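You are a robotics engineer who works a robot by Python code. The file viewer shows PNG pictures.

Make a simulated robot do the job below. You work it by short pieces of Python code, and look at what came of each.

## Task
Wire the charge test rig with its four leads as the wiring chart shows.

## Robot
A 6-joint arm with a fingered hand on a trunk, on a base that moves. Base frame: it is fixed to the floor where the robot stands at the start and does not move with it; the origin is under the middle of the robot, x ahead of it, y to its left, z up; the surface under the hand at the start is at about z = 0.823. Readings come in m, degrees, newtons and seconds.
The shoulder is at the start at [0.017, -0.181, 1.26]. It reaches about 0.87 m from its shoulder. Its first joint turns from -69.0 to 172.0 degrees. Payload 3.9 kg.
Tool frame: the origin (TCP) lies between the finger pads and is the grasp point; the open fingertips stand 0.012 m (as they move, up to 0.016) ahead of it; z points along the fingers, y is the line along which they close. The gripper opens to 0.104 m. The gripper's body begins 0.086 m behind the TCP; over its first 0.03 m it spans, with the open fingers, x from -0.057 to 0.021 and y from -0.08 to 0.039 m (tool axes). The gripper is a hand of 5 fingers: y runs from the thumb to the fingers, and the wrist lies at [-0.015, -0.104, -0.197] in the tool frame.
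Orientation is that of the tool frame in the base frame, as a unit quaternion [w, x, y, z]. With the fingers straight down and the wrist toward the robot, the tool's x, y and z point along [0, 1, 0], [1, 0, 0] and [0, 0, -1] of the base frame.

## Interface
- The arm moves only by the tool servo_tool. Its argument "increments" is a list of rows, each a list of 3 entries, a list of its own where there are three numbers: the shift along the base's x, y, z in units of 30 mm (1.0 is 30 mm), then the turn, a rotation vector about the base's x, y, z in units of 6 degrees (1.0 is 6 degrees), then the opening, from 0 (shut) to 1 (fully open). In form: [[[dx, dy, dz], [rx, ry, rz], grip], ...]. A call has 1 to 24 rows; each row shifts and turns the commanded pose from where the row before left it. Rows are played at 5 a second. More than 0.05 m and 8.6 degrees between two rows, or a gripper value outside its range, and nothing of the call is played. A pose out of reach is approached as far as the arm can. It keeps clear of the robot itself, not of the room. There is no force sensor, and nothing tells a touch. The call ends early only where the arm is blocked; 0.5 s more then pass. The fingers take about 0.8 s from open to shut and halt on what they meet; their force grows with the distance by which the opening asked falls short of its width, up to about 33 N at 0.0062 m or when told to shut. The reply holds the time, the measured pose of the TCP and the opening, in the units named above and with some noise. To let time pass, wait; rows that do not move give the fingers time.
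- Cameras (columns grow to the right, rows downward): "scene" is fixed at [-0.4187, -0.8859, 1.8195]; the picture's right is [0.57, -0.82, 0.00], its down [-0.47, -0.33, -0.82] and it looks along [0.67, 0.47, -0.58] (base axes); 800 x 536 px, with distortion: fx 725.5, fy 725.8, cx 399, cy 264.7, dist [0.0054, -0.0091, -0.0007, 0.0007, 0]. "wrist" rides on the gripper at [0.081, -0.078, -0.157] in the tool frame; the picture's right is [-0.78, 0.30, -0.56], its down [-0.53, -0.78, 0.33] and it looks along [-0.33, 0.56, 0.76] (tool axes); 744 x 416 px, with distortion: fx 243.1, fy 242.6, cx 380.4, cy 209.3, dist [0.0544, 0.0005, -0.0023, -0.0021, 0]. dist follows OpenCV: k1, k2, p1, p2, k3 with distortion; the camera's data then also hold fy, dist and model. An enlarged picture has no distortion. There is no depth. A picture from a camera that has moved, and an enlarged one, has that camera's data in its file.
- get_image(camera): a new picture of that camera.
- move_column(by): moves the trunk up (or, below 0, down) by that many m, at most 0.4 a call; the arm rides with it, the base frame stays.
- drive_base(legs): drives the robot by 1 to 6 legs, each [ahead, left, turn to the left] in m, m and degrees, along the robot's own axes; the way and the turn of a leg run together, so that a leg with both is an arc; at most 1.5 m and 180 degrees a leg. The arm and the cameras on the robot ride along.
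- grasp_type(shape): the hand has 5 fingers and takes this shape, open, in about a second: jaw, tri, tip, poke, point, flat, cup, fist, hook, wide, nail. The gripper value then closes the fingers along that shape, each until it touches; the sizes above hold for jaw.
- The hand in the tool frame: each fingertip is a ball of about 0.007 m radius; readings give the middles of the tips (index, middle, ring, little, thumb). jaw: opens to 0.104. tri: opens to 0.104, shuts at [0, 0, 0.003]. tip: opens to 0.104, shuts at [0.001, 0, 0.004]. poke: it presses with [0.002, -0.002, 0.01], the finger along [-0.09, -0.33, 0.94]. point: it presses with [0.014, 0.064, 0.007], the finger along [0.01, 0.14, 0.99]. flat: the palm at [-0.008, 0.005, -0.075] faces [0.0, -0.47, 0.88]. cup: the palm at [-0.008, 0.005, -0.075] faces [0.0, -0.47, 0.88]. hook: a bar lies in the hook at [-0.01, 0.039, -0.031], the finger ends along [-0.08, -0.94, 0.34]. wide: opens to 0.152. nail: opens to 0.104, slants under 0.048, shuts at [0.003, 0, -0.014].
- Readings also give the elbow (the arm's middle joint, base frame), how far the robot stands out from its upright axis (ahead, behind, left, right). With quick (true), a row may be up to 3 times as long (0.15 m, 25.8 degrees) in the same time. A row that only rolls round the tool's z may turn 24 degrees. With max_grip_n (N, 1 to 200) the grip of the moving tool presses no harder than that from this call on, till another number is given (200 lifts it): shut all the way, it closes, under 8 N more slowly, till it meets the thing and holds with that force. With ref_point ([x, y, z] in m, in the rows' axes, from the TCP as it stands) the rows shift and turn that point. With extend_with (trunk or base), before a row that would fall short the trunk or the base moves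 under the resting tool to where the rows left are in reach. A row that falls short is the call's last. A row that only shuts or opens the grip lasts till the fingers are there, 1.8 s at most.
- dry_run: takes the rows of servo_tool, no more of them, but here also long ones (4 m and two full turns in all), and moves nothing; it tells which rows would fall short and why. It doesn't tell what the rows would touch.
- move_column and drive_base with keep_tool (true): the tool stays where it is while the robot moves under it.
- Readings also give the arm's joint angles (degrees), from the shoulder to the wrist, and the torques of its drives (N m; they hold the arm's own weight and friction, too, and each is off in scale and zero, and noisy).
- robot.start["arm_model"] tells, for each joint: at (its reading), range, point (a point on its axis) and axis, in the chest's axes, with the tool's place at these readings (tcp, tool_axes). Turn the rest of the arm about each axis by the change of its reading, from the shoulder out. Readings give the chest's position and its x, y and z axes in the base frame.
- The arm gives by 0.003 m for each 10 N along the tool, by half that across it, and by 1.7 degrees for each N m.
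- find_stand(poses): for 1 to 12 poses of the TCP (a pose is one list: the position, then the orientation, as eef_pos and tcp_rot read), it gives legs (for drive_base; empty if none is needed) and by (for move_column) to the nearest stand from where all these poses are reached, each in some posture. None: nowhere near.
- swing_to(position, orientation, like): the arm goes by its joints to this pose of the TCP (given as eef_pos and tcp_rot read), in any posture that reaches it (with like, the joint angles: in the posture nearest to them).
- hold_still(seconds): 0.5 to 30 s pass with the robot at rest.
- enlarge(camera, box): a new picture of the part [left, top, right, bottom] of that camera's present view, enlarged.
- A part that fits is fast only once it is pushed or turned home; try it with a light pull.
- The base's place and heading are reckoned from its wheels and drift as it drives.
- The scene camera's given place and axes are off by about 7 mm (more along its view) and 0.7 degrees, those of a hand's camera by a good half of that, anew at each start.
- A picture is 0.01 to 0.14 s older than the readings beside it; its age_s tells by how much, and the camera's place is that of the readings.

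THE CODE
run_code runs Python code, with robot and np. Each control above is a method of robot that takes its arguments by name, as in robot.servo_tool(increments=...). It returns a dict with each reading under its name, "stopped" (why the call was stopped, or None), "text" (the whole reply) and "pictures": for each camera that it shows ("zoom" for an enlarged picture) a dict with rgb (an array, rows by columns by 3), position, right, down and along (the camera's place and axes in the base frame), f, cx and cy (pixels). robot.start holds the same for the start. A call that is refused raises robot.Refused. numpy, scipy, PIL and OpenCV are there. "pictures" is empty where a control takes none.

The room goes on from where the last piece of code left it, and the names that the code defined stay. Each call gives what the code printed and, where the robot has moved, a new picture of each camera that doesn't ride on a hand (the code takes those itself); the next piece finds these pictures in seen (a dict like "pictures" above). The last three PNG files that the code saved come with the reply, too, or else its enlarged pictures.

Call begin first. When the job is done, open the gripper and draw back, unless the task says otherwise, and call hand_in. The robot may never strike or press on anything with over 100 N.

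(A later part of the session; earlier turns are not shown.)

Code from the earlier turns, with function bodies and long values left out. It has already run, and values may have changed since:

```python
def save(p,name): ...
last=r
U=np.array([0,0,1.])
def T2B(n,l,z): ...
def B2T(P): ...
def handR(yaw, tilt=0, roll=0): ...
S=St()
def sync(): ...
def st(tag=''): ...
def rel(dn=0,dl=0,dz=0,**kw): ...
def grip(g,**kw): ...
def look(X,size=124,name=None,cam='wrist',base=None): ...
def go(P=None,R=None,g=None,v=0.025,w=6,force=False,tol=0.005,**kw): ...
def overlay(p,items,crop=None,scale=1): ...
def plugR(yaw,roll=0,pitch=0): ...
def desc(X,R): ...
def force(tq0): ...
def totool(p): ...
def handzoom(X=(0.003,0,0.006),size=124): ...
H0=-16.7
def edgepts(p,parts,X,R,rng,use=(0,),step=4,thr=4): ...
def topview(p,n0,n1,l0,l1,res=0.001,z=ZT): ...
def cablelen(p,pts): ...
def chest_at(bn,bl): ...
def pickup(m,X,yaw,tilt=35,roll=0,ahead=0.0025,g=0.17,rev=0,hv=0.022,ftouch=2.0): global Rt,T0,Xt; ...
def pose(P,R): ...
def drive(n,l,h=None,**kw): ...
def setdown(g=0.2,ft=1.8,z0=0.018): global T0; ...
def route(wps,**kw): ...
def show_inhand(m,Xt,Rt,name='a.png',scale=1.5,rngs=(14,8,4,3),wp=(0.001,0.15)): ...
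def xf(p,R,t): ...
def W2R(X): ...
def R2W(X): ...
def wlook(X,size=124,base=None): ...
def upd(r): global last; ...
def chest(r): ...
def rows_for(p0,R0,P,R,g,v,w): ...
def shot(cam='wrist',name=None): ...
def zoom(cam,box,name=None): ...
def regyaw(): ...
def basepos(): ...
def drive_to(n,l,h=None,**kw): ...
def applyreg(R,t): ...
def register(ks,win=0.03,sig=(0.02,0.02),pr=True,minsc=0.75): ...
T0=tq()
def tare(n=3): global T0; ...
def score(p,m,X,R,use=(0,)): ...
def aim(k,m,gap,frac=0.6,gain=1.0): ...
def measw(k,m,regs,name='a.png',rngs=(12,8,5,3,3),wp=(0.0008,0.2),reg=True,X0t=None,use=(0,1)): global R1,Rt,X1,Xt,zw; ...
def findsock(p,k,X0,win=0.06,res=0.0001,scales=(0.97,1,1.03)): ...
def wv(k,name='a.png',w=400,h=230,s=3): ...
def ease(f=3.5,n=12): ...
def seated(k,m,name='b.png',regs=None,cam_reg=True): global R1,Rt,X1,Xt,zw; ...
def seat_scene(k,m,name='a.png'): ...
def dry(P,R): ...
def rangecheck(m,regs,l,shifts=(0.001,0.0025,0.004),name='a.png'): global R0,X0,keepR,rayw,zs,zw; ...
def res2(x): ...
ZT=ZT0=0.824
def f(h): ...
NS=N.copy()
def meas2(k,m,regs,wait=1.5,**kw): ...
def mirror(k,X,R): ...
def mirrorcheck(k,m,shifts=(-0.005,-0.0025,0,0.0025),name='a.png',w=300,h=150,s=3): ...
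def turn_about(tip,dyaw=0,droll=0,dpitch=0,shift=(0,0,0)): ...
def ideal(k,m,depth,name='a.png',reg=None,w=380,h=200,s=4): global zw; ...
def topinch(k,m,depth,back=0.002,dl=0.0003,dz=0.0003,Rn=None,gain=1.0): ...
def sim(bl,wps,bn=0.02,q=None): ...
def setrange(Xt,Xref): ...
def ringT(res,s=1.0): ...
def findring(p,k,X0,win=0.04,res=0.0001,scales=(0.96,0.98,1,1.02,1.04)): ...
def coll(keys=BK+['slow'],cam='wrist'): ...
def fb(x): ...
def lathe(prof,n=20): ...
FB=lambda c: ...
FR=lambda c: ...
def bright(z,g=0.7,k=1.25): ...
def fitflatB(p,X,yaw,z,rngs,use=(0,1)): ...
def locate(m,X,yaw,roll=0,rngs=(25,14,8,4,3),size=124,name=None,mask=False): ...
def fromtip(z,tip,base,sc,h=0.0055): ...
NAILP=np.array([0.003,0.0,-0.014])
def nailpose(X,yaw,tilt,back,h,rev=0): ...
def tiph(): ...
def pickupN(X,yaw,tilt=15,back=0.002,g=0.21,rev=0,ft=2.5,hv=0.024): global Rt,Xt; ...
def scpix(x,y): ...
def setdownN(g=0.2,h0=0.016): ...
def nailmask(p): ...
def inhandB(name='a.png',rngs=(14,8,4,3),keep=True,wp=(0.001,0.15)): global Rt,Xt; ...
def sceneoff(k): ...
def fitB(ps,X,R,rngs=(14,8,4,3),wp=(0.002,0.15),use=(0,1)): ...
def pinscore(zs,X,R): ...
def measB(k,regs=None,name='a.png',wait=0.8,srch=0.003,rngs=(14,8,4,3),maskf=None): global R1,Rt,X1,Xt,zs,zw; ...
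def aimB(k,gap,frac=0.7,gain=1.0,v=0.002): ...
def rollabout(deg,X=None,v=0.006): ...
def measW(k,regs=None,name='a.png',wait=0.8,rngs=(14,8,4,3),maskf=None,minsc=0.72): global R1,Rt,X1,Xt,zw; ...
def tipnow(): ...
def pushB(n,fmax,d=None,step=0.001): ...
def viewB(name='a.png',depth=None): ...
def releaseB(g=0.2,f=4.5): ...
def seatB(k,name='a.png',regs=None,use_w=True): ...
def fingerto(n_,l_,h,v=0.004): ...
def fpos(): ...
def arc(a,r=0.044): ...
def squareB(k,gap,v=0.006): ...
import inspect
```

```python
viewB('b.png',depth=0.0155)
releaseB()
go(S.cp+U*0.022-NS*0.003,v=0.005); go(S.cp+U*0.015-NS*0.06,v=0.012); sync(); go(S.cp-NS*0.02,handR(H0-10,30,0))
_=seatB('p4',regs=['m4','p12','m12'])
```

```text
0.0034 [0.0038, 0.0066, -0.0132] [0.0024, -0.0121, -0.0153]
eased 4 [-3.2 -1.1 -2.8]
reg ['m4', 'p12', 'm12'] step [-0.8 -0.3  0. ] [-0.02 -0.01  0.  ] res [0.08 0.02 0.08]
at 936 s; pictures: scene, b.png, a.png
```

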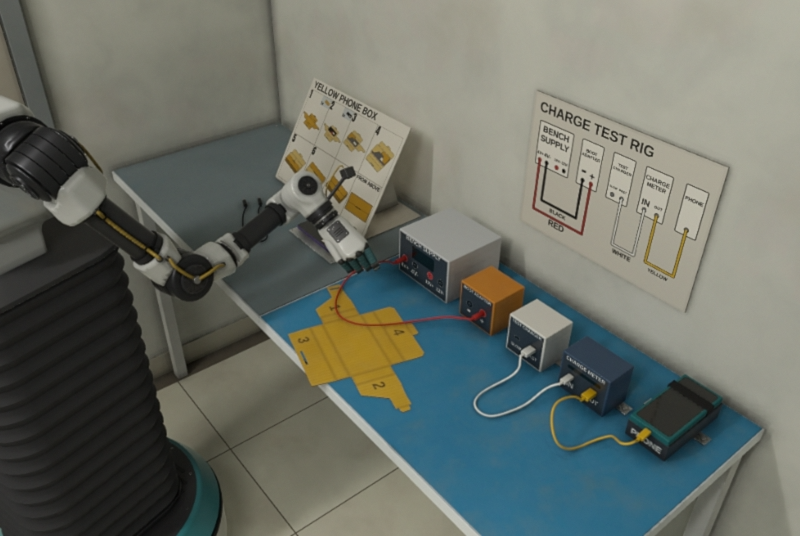

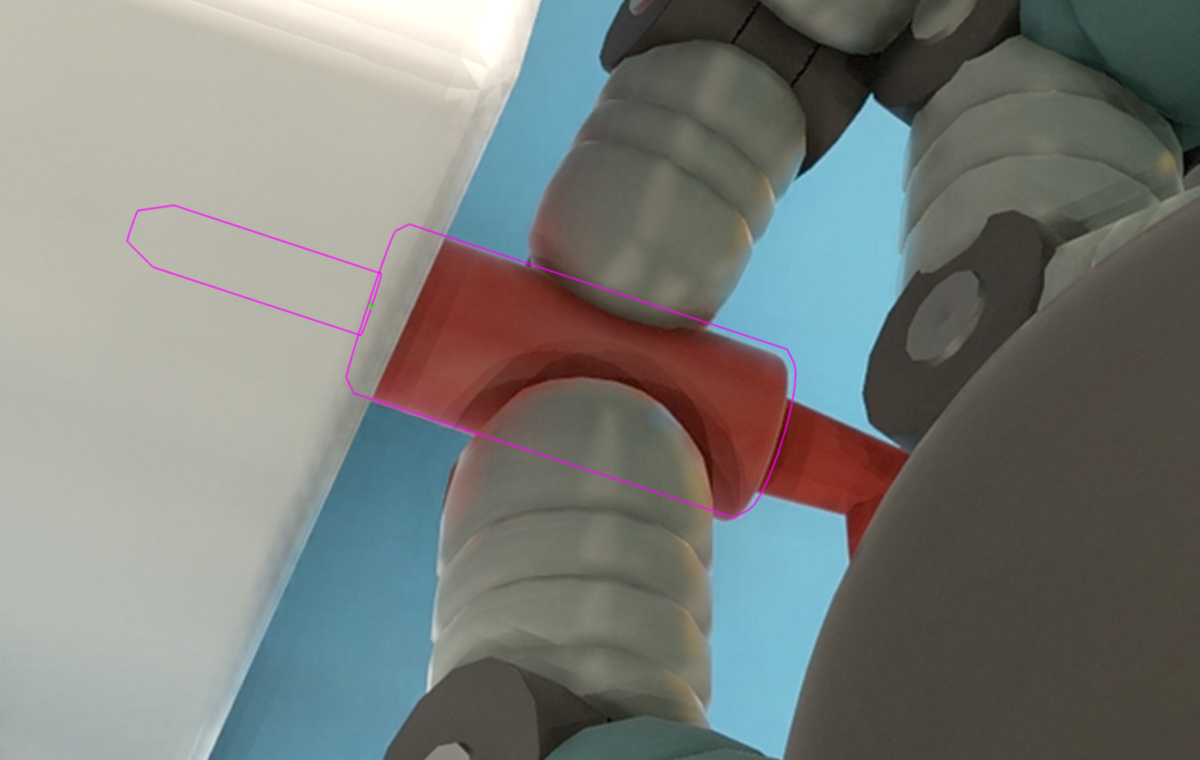

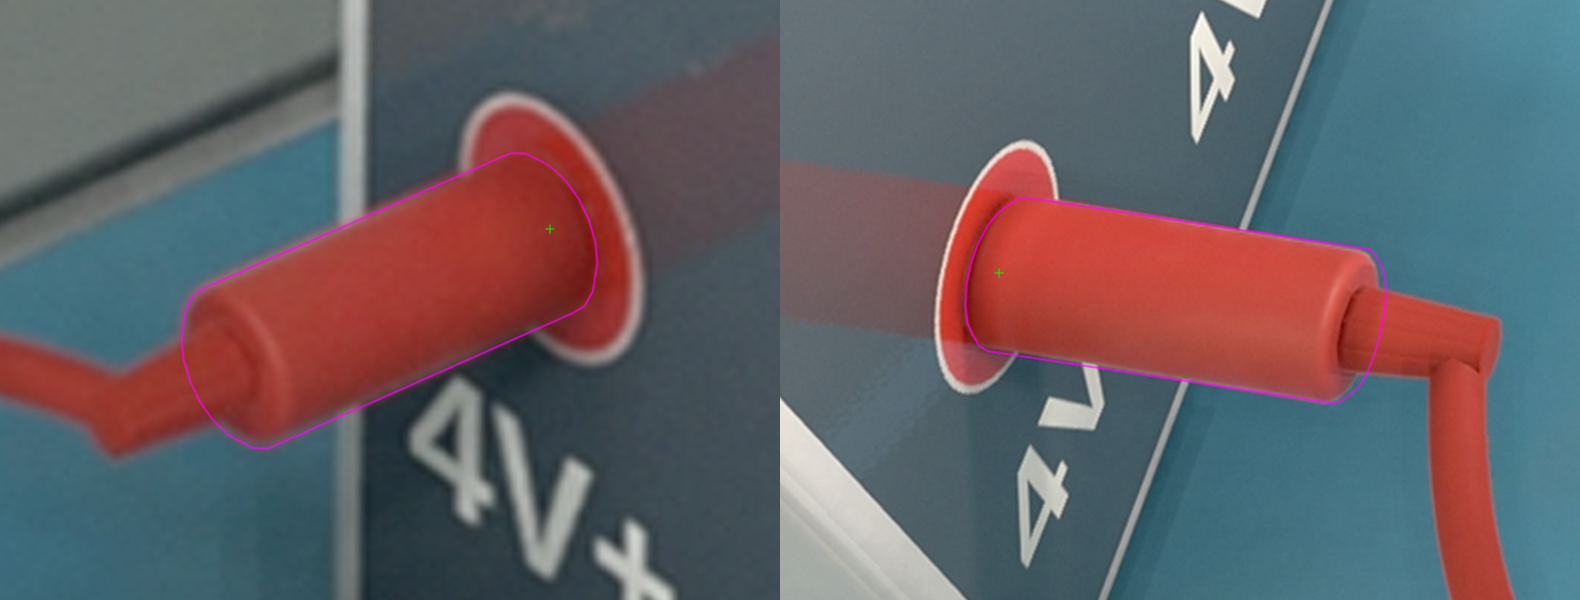

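```python
st()
```

```text
 T [0.6363 0.0901 0.8935] err [-0.  -0.9 -0.9] rot err [-0.3 -0.1 -0.1] w 0.0218 q [ 25.5  14.   77.9 -32.6 -90.8 117.8] elb [0.24 0.21 0.98] t 936.3
at 936 s; pictures: none, as the robot has not moved
```

```python
print(NAILP,basepos())
p=shot('scene');z=look(T2B(0.58,0.5,ZT),200,cam='scene');save(bright(z)['rgb'],'a.png')
save(topview(p,0.36,0.80,-0.3,0.75),'b.png')
```

```text
[ 0.003  0.    -0.014] (array([0.0092, 0.4006]), np.float64(-0.8657151574808881))
at 936 s; pictures: a.png, b.png
```

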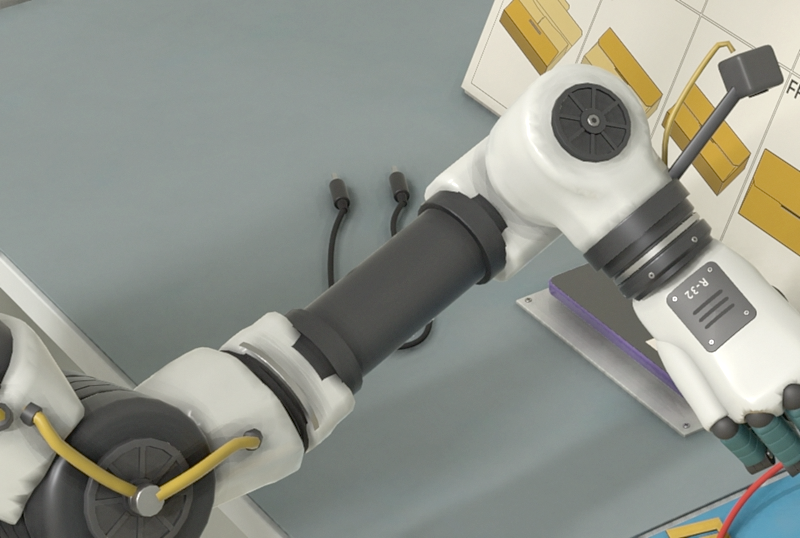

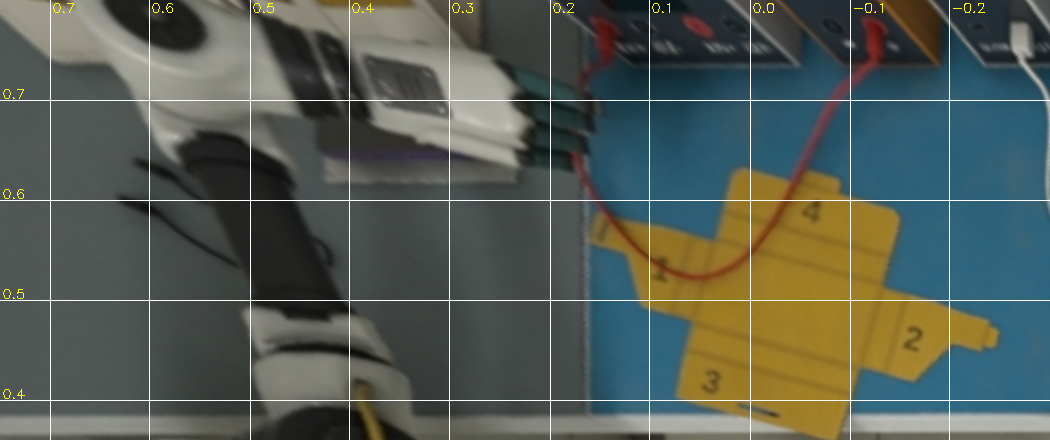

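```python
c,C=chest(last);b,h0=basepos()
q=sim(0.40,[(0.636,0.09,0.8935,-10,30,0),(0.56,0.12,0.93,0,22,0)],bn=0.01)
q=sim(0.655,[(0.52,0.375,0.93,0,22,0),(0.55,0.50,0.92,40,22,0),(0.585,0.60,0.90,70,22,0),(0.585,0.60,0.83,70,22,0)],bn=-0.03,q=q)
for bl in (0.25,0.3,0.35,0.4):
    print(bl);sim(bl,[(0.63,0.06,0.862,-27,24,0),(0.66,0.057,0.862,0,24,20),(0.68,0.057,0.862,0,24,40),(0.73,0.057,0.862,0,24,40),(0.73,0.057,0.862,0,24,50)],bn=0.01)
```

```text
(0.636, 0.09, 0.8935, -10, 30, 0) OK [ 25.  14.   0.  78. -32. -91. 118.] [0.25 0.2  0.98]
(0.56, 0.12, 0.93, 0, 22, 0) OK [  17.   14.    0.  101.  -28. -105.  100.] [0.2  0.19 0.96]
(0.52, 0.375, 0.93, 0, 22, 0) OK [  17.   14.    0.  101.  -28. -105.  100.] [0.16 0.44 0.96]
(0.55, 0.5, 0.92, 40, 22, 0) OK [ 16.   3.   0. 105. -22. -86.  68.] [0.15 0.5  0.95]
(0.585, 0.6, 0.9, 70, 22, 0) OK [ 22.  -1.   0.  96.  -8. -75.  43.] [0.17 0.53 0.96]
(0.585, 0.6, 0.83, 70, 22, 0) OK [ 19.  -1.   0.  87.  -8. -63.  44.] [0.15 0.53 0.95]
0.25
(0.63, 0.06, 0.862, -27, 24, 0) OK [  40.   -1.    0.   53.  -43. -101.  137.] [0.29 0.15 1.02]
(0.66, 0.057, 0.862, 0, 24, 20) OK [ 31.   9.   0.  75. -15. -90. 113.] [0.27 0.09 0.99]
(0.68, 0.057, 0.862, 0, 24, 40) OK [ 32.  18.   0.  74.  13. -87. 116.] [0.28 0.04 1.01]
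(0.73, 0.057, 0.862, 0, 24, 40) OK [ 44.  16.   0.  54.  10. -79. 112.] [0.33 0.06 1.05]
(0.73, 0.057, 0.862, 0, 24, 50) OK [ 44.  20.   0.  54.  24. -78. 111.] [0.33 0.04 1.05]
0.3
(0.63, 0.06, 0.862, -27, 24, 0) OK [  37.    4.    0.   56.  -39. -100.  134.] [0.29 0.17 1.01]
(0.66, 0.057, 0.862, 0, 24, 20) OK [ 29.  15.   0.  76.  -8. -89. 111.] [0.26 0.1  0.99]
(0.68, 0.057, 0.862, 0, 24, 40) OK [ 31.  24.   0.  73.  19. -85. 114.] [0.28 0.05 1.01]
(0.73, 0.057, 0.862, 0, 24, 40) OK [ 44.  21.   0.  52.  15. -78. 108.] [0.33 0.08 1.06]
(0.73, 0.057, 0.862, 0, 24, 50) OK [ 45.  25.   0.  49.  28. -76. 106.] [0.33 0.06 1.06]
0.35
(0.63, 0.06, 0.862, -27, 24, 0) OK [ 36.  10.   0.  58. -35. -99. 131.] [0.29 0.19 1.01]
(0.66, 0.057, 0.862, 0, 24, 20) OK [ 27.  22.   0.  76.  -1. -87. 110.] [0.26 0.11 1.  ]
(0.68, 0.057, 0.862, 0, 24, 40) OK [ 31.  30.   0.  70.  25. -83. 111.] [0.28 0.07 1.03]
(0.73, 0.057, 0.862, 0, 24, 40) OK [ 46.  26.   0.  46.  19. -75. 103.] [0.33 0.11 1.07]
(0.73, 0.057, 0.862, 0, 24, 50) OK [ 49.  29.   0.  40.  32. -74.  99.] [0.34 0.09 1.09]
0.4
(0.63, 0.06, 0.862, -27, 24, 0) OK [ 34.  15.   0.  59. -30. -97. 130.] [0.29 0.2  1.01]
(0.66, 0.057, 0.862, 0, 24, 20) OK [ 26.  28.   0.  74.   5. -84. 109.] [0.26 0.12 1.01]
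(0.68, 0.057, 0.862, 0, 24, 40) OK [ 32.  35.   0.  65.  30. -80. 107.] [0.28 0.09 1.04]
(0.73, 0.057, 0.862, 0, 24, 40) OK [ 51.  30.   0.  36.  22. -71.  96.] [0.35 0.14 1.1 ]
(0.73, 0.057, 0.862, 0, 24, 50) FAIL 0.054 [ 70.  32.   0.   2.  29. -60.  82.] [0.38 0.14 1.19]
at 936 s; pictures: none, as the robot has not moved
```

```python
route([(0.56,0.12,0.93,0,22)])
drive(-0.03,0.655);print(basepos());st()
route([(0.55,0.50,0.92,40,22),(0.585,0.60,0.885,70,22)])
FEAT=FB
p=shot('wrist');save(bright(p)['rgb'],'a.png')
z=look(T2B(0.60,0.605,ZT+0.005),200);
save(overlay(bright(z),[('B',T2B(0.592,0.605,ZT+0.0055),plugR(69.6)),('B',T2B(0.632,0.592,ZT+0.0055),plugR(70))],scale=1.5),'b.png')
```

```text
base (array([-0.0349,  0.6532]), np.float64(-0.8657151574808881)) 940.5
(array([-0.0349,  0.6531]), np.float64(-0.8657151574808881))
 T [0.5221 0.3705 0.9295] err [0. 0. 0.] rot err [0. 0. 0.] w 0.0218 q [  16.9   13.7  101.9  -29.  -104.8  100.1] elb [0.15 0.45 0.96] t 941.3
at 944 s; pictures: scene, a.png, b.png
```

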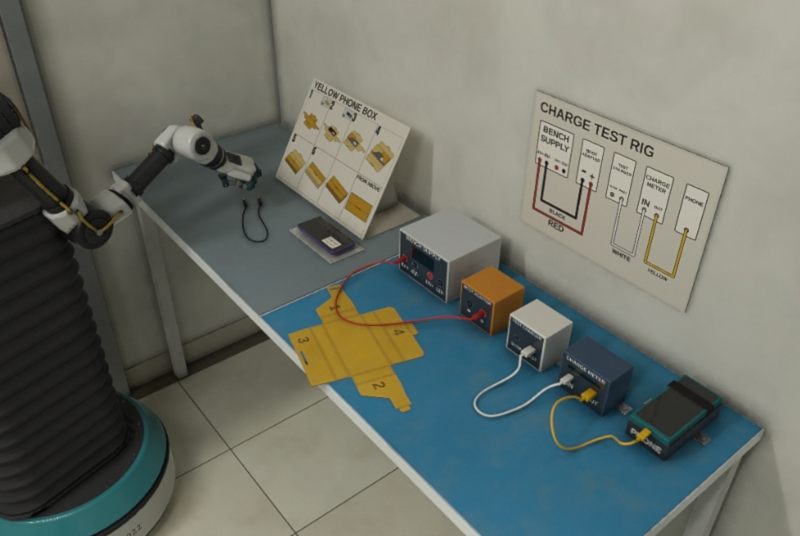

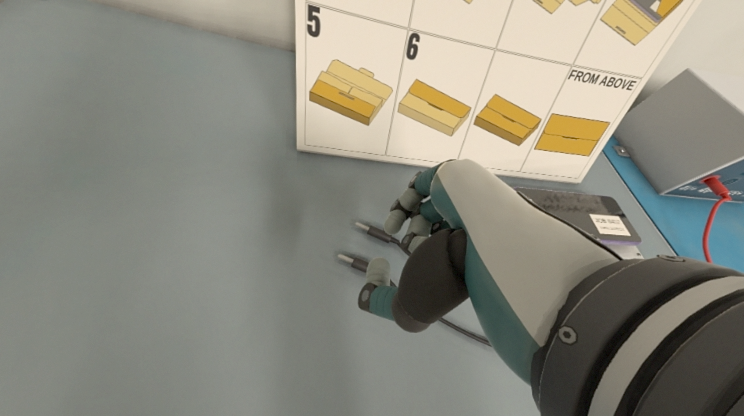

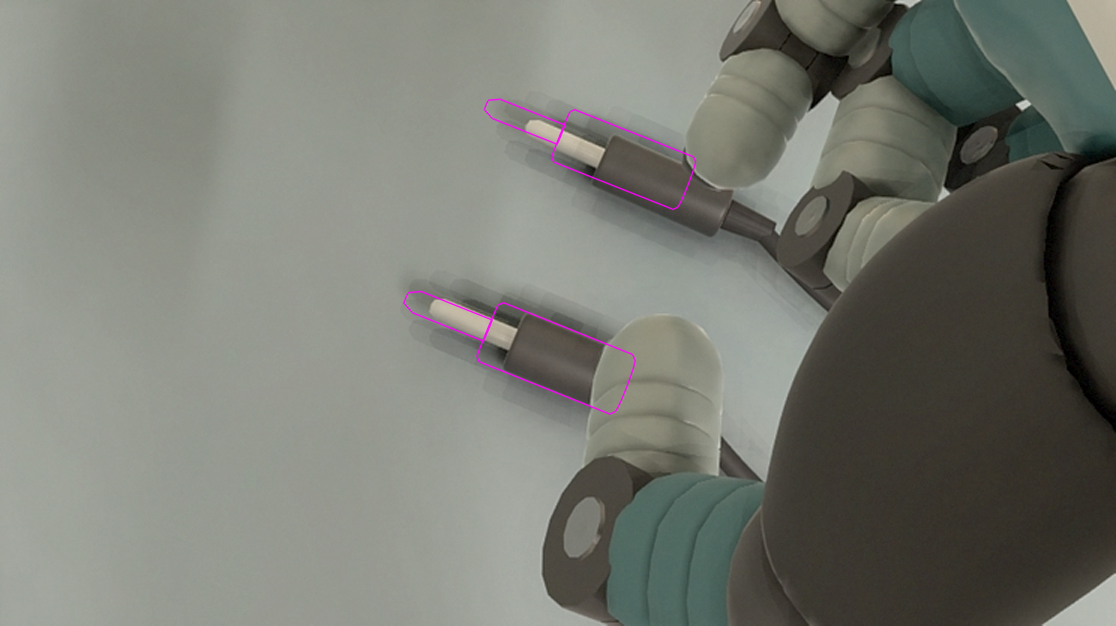

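```python
X,yaw=fromtip(z,(430,305),(512,335),1.5);X2,yaw2=fromtip(z,(527,127),(603,157),1.5);print(B2T(X),yaw,B2T(X2),yaw2)
X,R,yaw,Xt,med=locate('B',X,yaw,rngs=(10,6,4,3),name='a.png');print(desc(X,R),med)
X,R,yaw=pickupN(X,yaw,tilt=22,back=0.003)
```

```text
[0.5916 0.6004 0.8295] 71.42219056566395 [0.6277 0.5839 0.8295] 70.12828322280342
T [0.5905 0.6006 0.8295] yaw 69.1 up -0.0 roll 0.0 0.39081383167854095
T [0.5892 0.6017 0.8295] yaw 69.0 up -0.0 roll 0.0 0.34 corr [ -1.1   0.2 -11.2]
T [0.5898 0.6009 0.8295] yaw 69.0 up -0.0 roll 0.0 0.47 corr [ 0.2 -0.3 -1.5]
touch 3.3 6.7 [ 0.5 -0.3  4.2]
final [  5.3  -0.8 -12.8] left [-0.9 -0.2 -0.2] 0.4
at 955 s; pictures: scene, c.png, b.png, a.png
```

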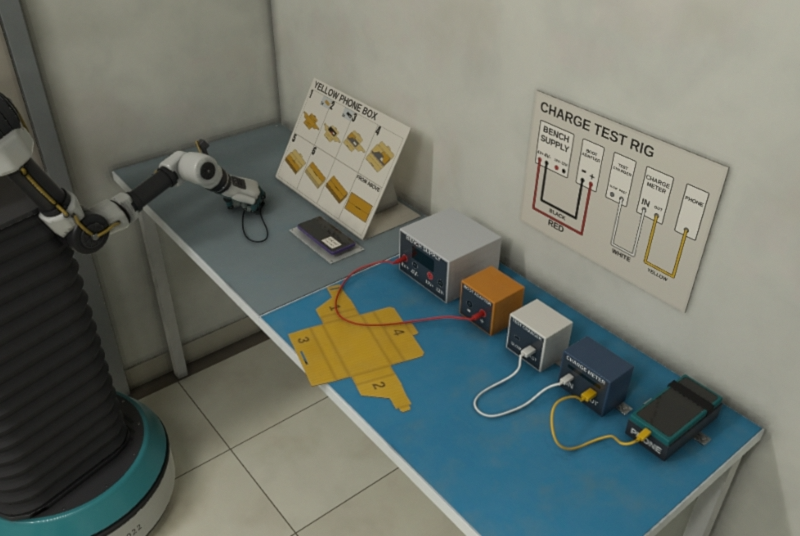

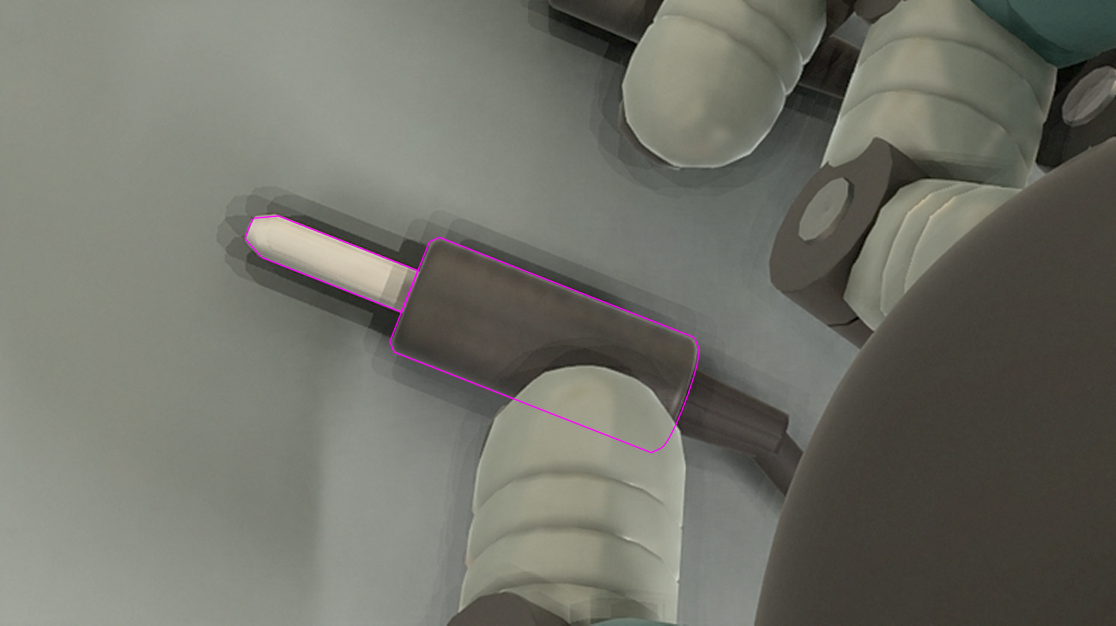

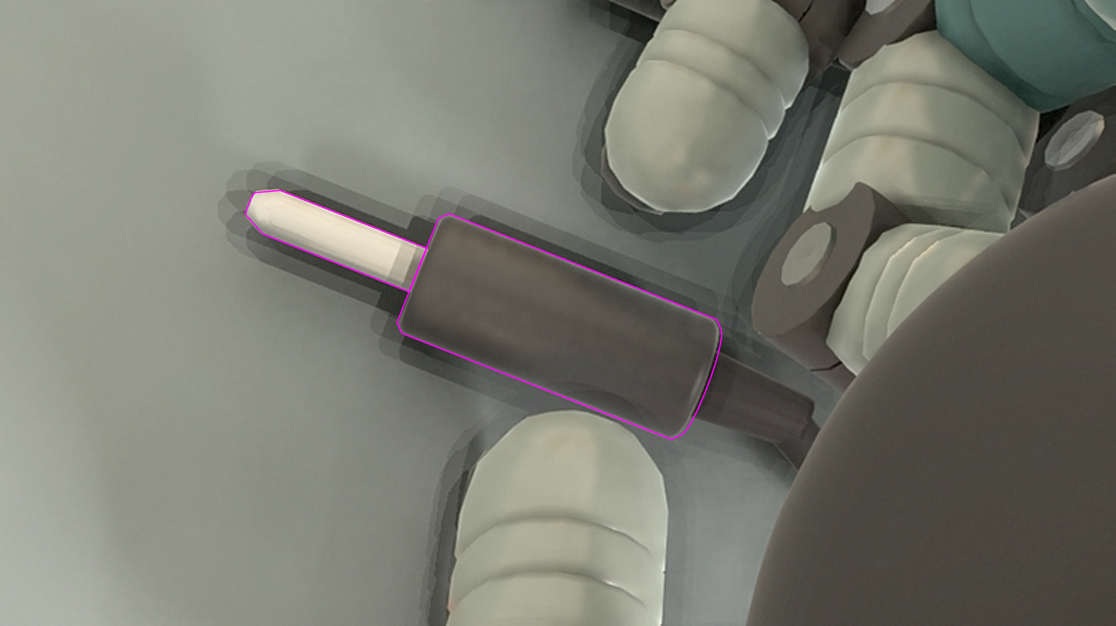

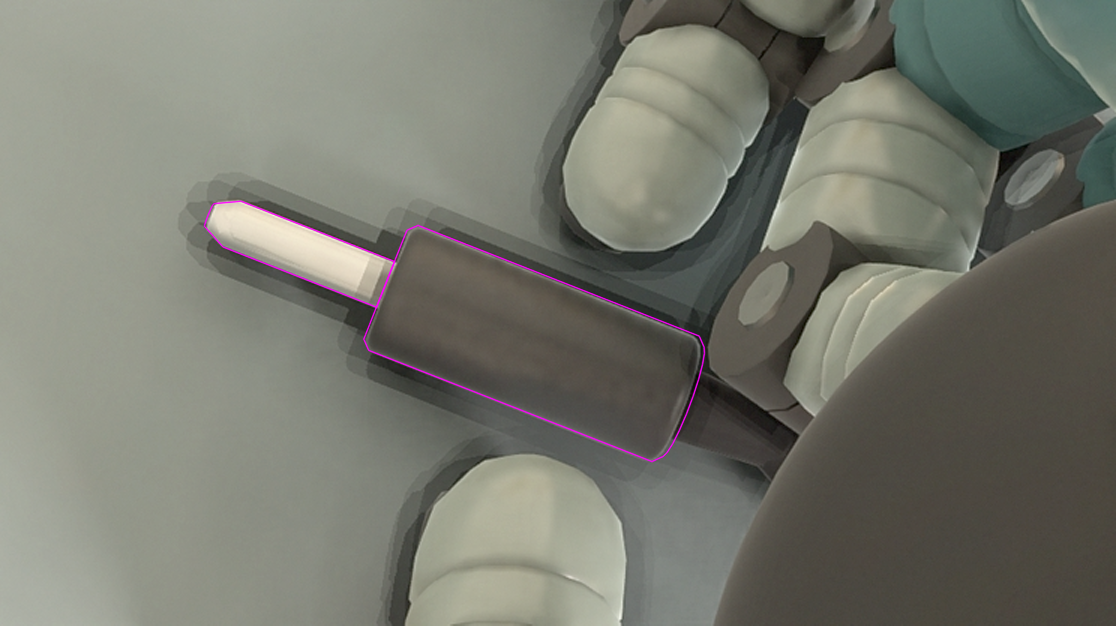

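```python
rel(dz=0.0005); grip(0.0,max_grip_n=5)
inhandB('b.png',rngs=(25,14,8,4,3))
rel(dz=0.008,v=0.004);rel(dz=0.02,v=0.008)
inhandB('a.png',rngs=(25,14,8,4,3))
```

```text
in tool [  5.6  -3.  -11.5] range 1.2 T [0.5857 0.6034 0.8283] yaw 53.8 up -20.9 roll -2.8 0.0071 [0.0043, 0.0072, -0.0135] [0.003, -0.0137, -0.0161]
in tool [  5.8  -3.1 -11.3] range 2.9 T [0.5867 0.6042 0.856 ] yaw 63.9 up -16.1 roll 0.5 0.0043 [0.0033, 0.0084, -0.0123] [0.0027, -0.0126, -0.0146]
at 958 s; pictures: scene, b.png, a.png
```

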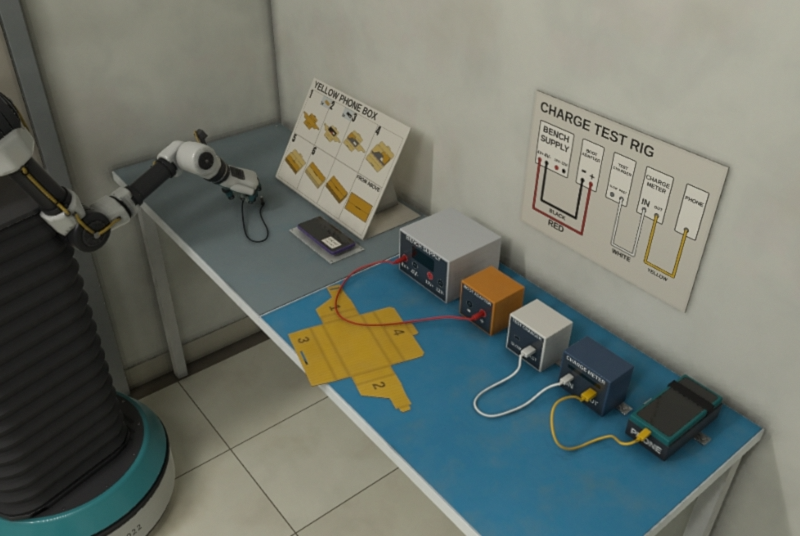

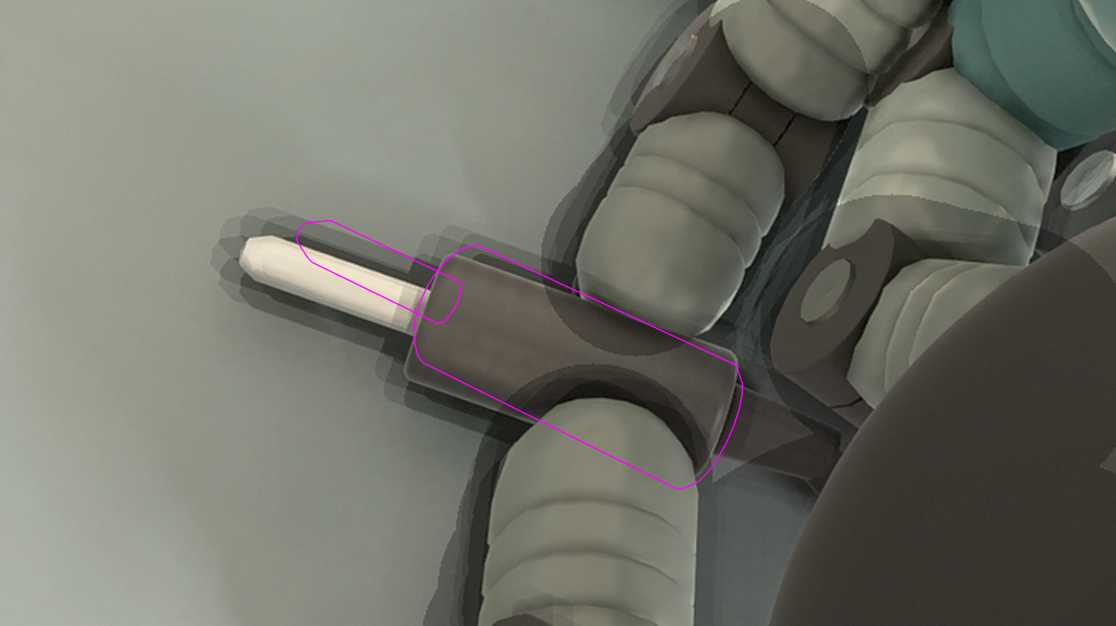

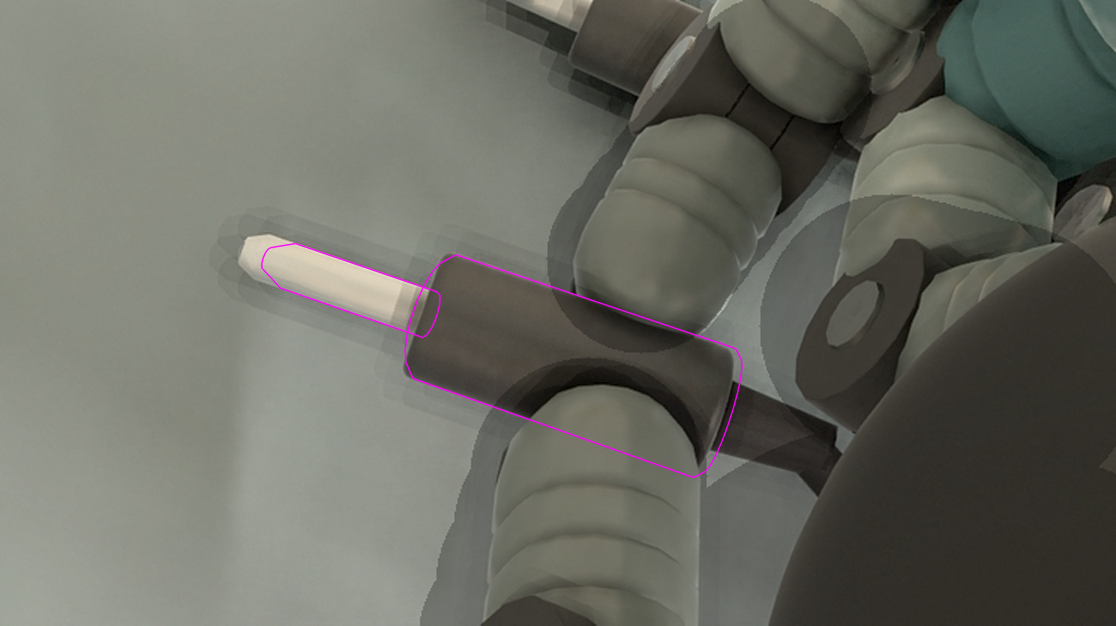

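```python
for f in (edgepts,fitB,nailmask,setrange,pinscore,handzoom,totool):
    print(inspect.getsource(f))
grip(0.0,max_grip_n=9)
Xt=np.array([0.0053,-0.0027,-0.0125]);Rt=S.R.T@plugR(72)
inhandB('a.png',rngs=(8,6,4,3))
```

```text
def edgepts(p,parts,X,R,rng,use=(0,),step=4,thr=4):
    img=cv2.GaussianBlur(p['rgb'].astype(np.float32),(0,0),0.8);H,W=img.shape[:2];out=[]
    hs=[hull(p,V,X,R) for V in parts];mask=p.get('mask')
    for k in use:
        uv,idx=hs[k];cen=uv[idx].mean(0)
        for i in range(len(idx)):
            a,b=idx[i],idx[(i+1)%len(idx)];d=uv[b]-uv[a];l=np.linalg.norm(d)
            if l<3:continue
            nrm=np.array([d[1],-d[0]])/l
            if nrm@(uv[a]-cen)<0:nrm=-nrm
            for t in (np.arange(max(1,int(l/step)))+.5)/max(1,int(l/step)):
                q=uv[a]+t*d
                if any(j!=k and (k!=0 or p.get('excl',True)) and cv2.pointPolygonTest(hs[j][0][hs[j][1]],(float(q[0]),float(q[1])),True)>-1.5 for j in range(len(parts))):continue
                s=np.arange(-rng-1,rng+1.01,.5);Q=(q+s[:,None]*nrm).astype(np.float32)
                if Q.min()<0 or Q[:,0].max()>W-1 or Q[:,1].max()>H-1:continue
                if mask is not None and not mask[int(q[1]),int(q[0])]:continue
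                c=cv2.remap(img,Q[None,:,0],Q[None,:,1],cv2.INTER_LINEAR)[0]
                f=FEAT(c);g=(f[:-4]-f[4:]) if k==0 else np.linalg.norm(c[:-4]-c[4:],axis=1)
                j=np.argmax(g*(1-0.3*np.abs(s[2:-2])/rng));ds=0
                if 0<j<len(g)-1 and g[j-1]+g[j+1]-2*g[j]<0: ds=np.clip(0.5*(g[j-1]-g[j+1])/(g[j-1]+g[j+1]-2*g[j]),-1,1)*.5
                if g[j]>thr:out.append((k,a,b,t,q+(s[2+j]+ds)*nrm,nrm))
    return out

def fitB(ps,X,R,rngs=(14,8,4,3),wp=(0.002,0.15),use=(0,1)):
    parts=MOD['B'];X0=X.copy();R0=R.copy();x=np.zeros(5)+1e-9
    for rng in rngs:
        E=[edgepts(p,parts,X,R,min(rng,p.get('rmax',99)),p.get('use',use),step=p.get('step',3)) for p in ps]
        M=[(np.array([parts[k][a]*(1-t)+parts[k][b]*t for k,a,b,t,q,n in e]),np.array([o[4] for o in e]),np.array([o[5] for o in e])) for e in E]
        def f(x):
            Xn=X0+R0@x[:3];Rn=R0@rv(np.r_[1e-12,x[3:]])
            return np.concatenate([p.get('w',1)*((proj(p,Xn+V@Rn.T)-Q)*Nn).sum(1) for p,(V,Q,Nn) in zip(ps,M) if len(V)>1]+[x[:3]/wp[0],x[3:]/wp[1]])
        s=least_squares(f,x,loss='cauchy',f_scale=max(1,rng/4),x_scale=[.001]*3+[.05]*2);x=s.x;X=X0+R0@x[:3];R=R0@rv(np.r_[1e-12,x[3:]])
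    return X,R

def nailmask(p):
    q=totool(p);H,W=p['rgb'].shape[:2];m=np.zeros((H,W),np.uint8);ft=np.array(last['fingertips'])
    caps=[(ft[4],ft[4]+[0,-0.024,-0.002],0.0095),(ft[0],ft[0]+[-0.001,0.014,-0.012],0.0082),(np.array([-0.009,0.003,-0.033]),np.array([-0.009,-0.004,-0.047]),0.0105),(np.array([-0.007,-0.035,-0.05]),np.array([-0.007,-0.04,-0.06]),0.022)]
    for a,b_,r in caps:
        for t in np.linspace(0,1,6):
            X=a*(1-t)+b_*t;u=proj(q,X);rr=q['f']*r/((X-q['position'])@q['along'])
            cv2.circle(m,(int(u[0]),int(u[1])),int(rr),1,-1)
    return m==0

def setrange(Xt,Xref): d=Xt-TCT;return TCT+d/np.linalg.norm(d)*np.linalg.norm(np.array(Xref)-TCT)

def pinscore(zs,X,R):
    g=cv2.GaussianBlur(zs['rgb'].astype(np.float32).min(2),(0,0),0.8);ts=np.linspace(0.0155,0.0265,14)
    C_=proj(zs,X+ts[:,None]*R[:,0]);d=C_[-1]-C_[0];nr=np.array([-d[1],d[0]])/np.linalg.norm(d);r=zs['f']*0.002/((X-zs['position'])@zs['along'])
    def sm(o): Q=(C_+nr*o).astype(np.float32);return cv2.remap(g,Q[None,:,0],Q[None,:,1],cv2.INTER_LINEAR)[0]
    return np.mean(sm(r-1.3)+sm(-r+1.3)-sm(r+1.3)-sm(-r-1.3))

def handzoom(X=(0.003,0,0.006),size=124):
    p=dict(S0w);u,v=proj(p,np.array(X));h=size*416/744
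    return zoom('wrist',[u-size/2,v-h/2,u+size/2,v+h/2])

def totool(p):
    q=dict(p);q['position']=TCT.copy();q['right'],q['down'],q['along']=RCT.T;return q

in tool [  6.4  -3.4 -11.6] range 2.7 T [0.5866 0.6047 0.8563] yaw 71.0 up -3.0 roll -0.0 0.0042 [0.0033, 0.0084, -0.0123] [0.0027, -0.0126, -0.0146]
at 959 s; pictures: scene, a.png
```

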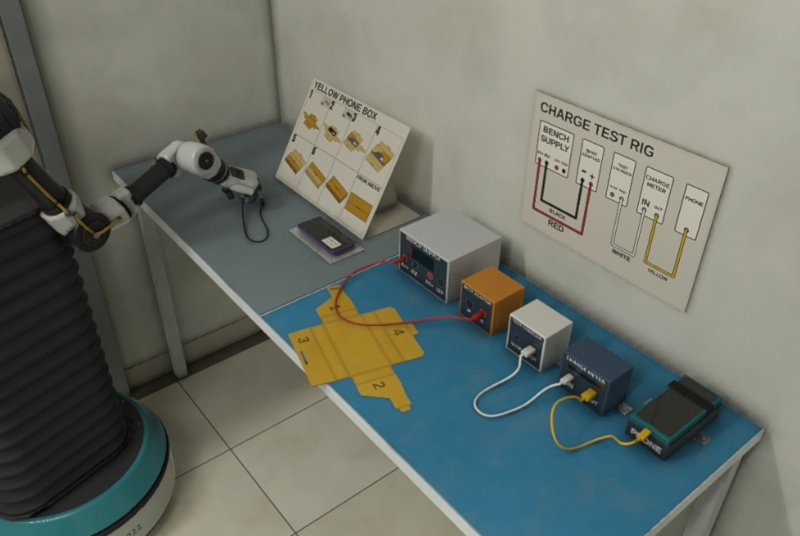

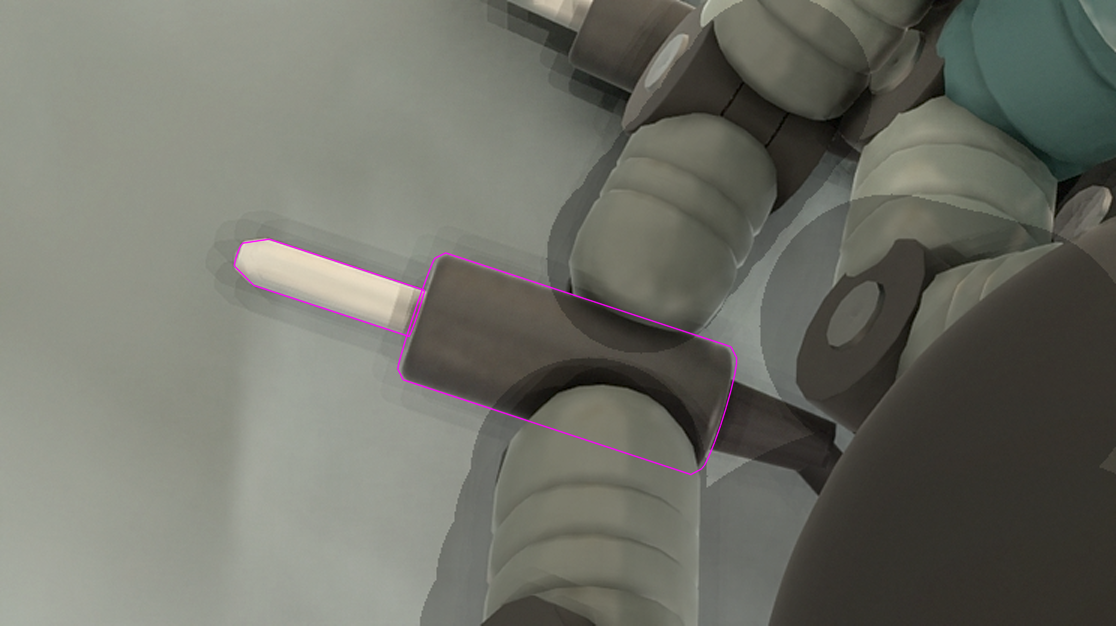

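```python
route([(0.55,0.57,0.88,55,22),(0.515,0.48,0.885,25,22),(0.505,0.38,0.885,0,22)],v=0.015,w=4)
inhandB('a.png',rngs=(8,6,4,3))
z=look(T2B(0.55,0.45,ZT),200,cam='scene');save(bright(z)['rgb'],'b.png')
```

```text
in tool [  6.5  -3.5 -11.5] range 7.6 T [0.507  0.3842 0.8994] yaw 3.7 up 1.7 roll 0.0 0.0042 [0.0033, 0.0084, -0.0123] [0.0027, -0.0126, -0.0146]
at 965 s; pictures: scene, a.png, b.png
```

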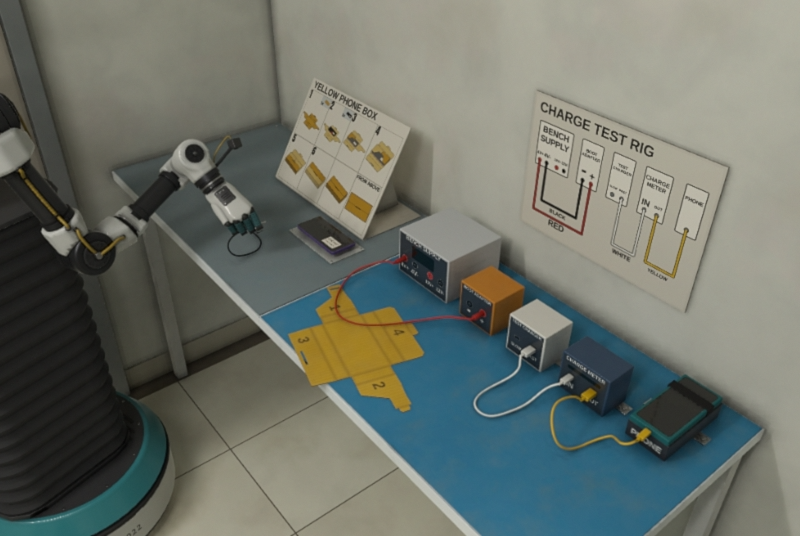

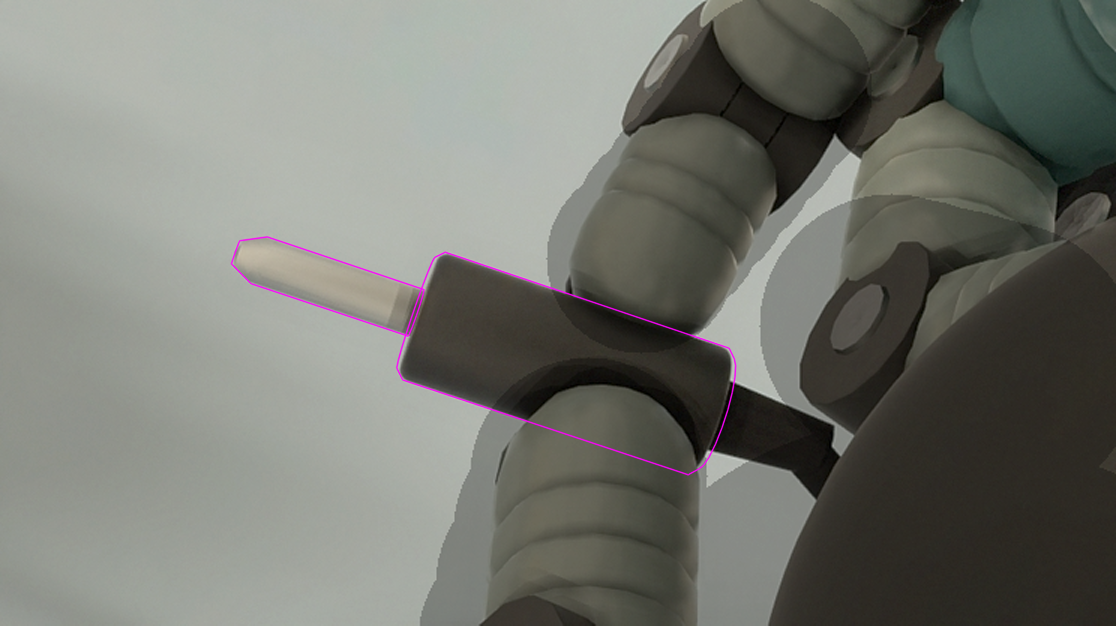

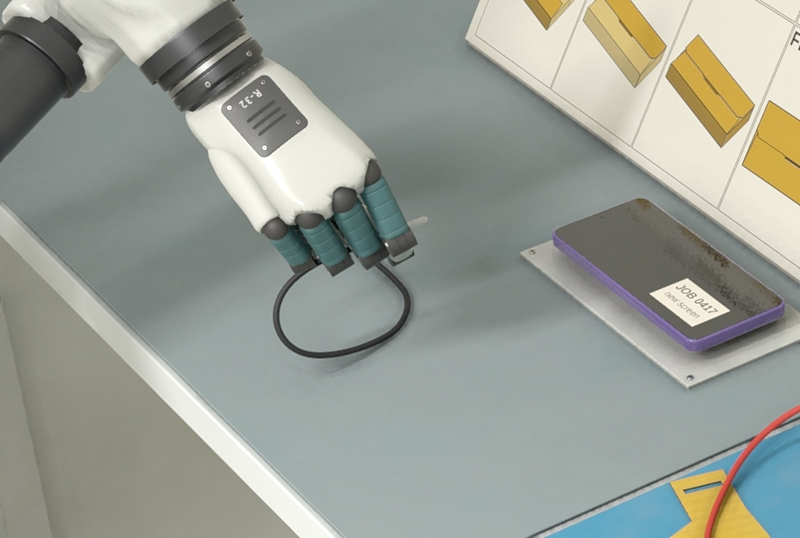

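```python
route([(0.52,0.37,0.875,0,22)],v=0.01)
drive(-0.03,0.50);st()
z=look(T2B(0.55,0.40,ZT),250,cam='scene');save(bright(z)['rgb'],'b.png')
p=shot('wrist');save(bright(p)['rgb'],'a.png')
```

```text
base (array([-0.0257,  0.5007]), np.float64(-0.26571515748088803)) 967.2
 T [0.5294 0.222  0.8772] err [0. 0. 0.] rot err [0. 0. 0.] w 0.0042 q [ 13.3  12.4  96.3 -29.4 -97.6 105.3] elb [0.14 0.3  0.95] t 968.1
at 968 s; pictures: scene, b.png, a.png
```

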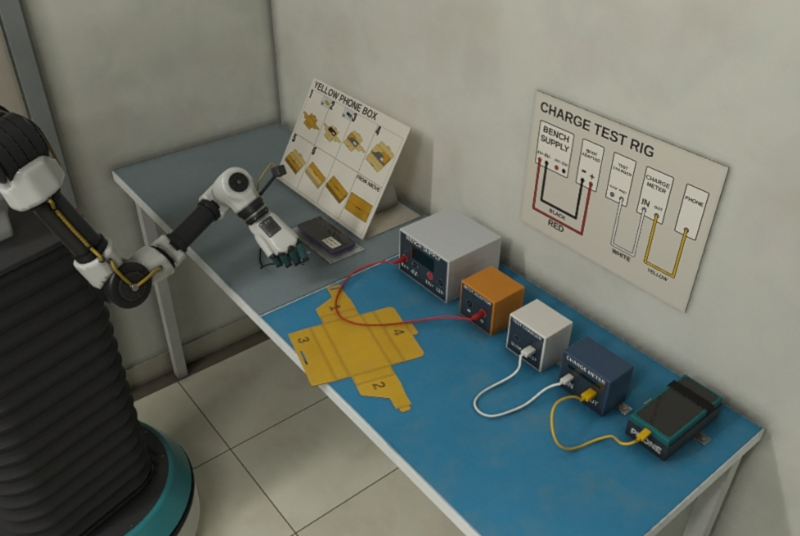

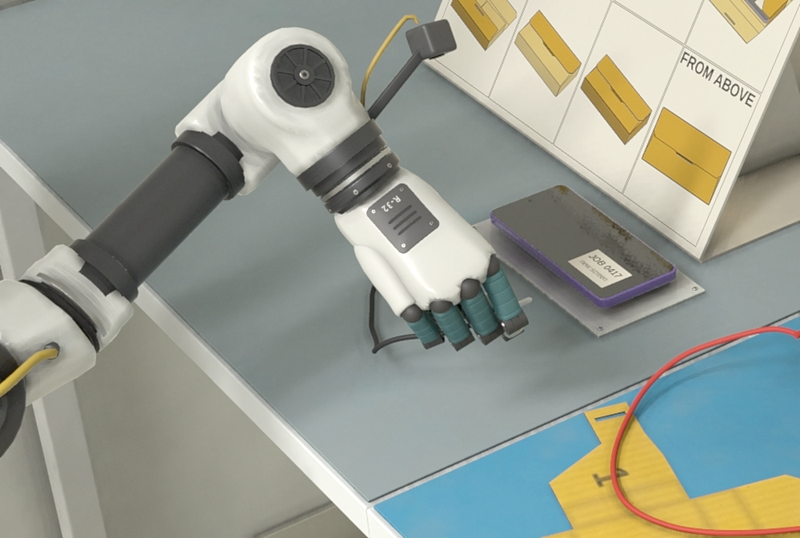

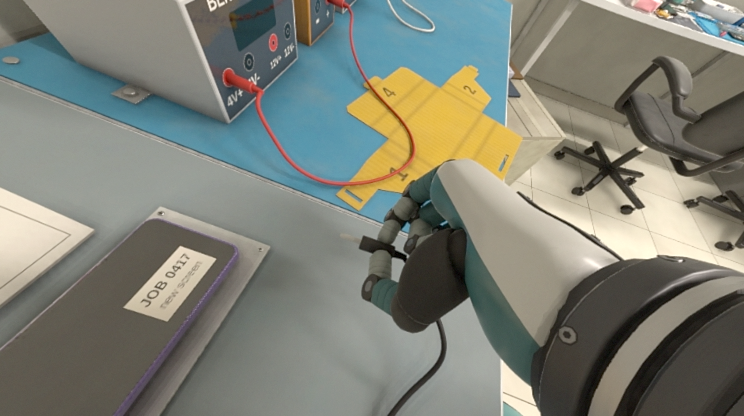

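```python
rel(dz=0.012,dn=0.005,v=0.01)
drive(-0.02,0.39);st()
z=look(T2B(0.55,0.30,ZT),250,cam='scene');save(bright(z)['rgb'],'c.png')
drive(0.0,0.30);st()
z=look(T2B(0.55,0.25,ZT),250,cam='scene');save(bright(z)['rgb'],'b.png')
p=shot('wrist');save(bright(p)['rgb'],'a.png')
```

```text
base (array([-0.0205,  0.3896]), np.float64(-0.26571515748088803)) 971.0
 T [0.5393 0.1106 0.8883] err [0. 0. 0.] rot err [0. 0. 0.] w 0.0042 q [ 14.9  12.8  96.4 -29.1 -98.8 104.3] elb [0.16 0.19 0.95] t 971.8
base (array([-0.0041,  0.3025]), np.float64(-0.26571515748088803)) 973.5
 T [0.5599 0.0221 0.8884] err [0. 0. 0.] rot err [0. 0. 0.] w 0.0042 q [ 14.8  12.9  96.4 -29.  -98.8 104.3] elb [0.18 0.1  0.95] t 974.4
at 974 s; pictures: scene, c.png, b.png, a.png
```

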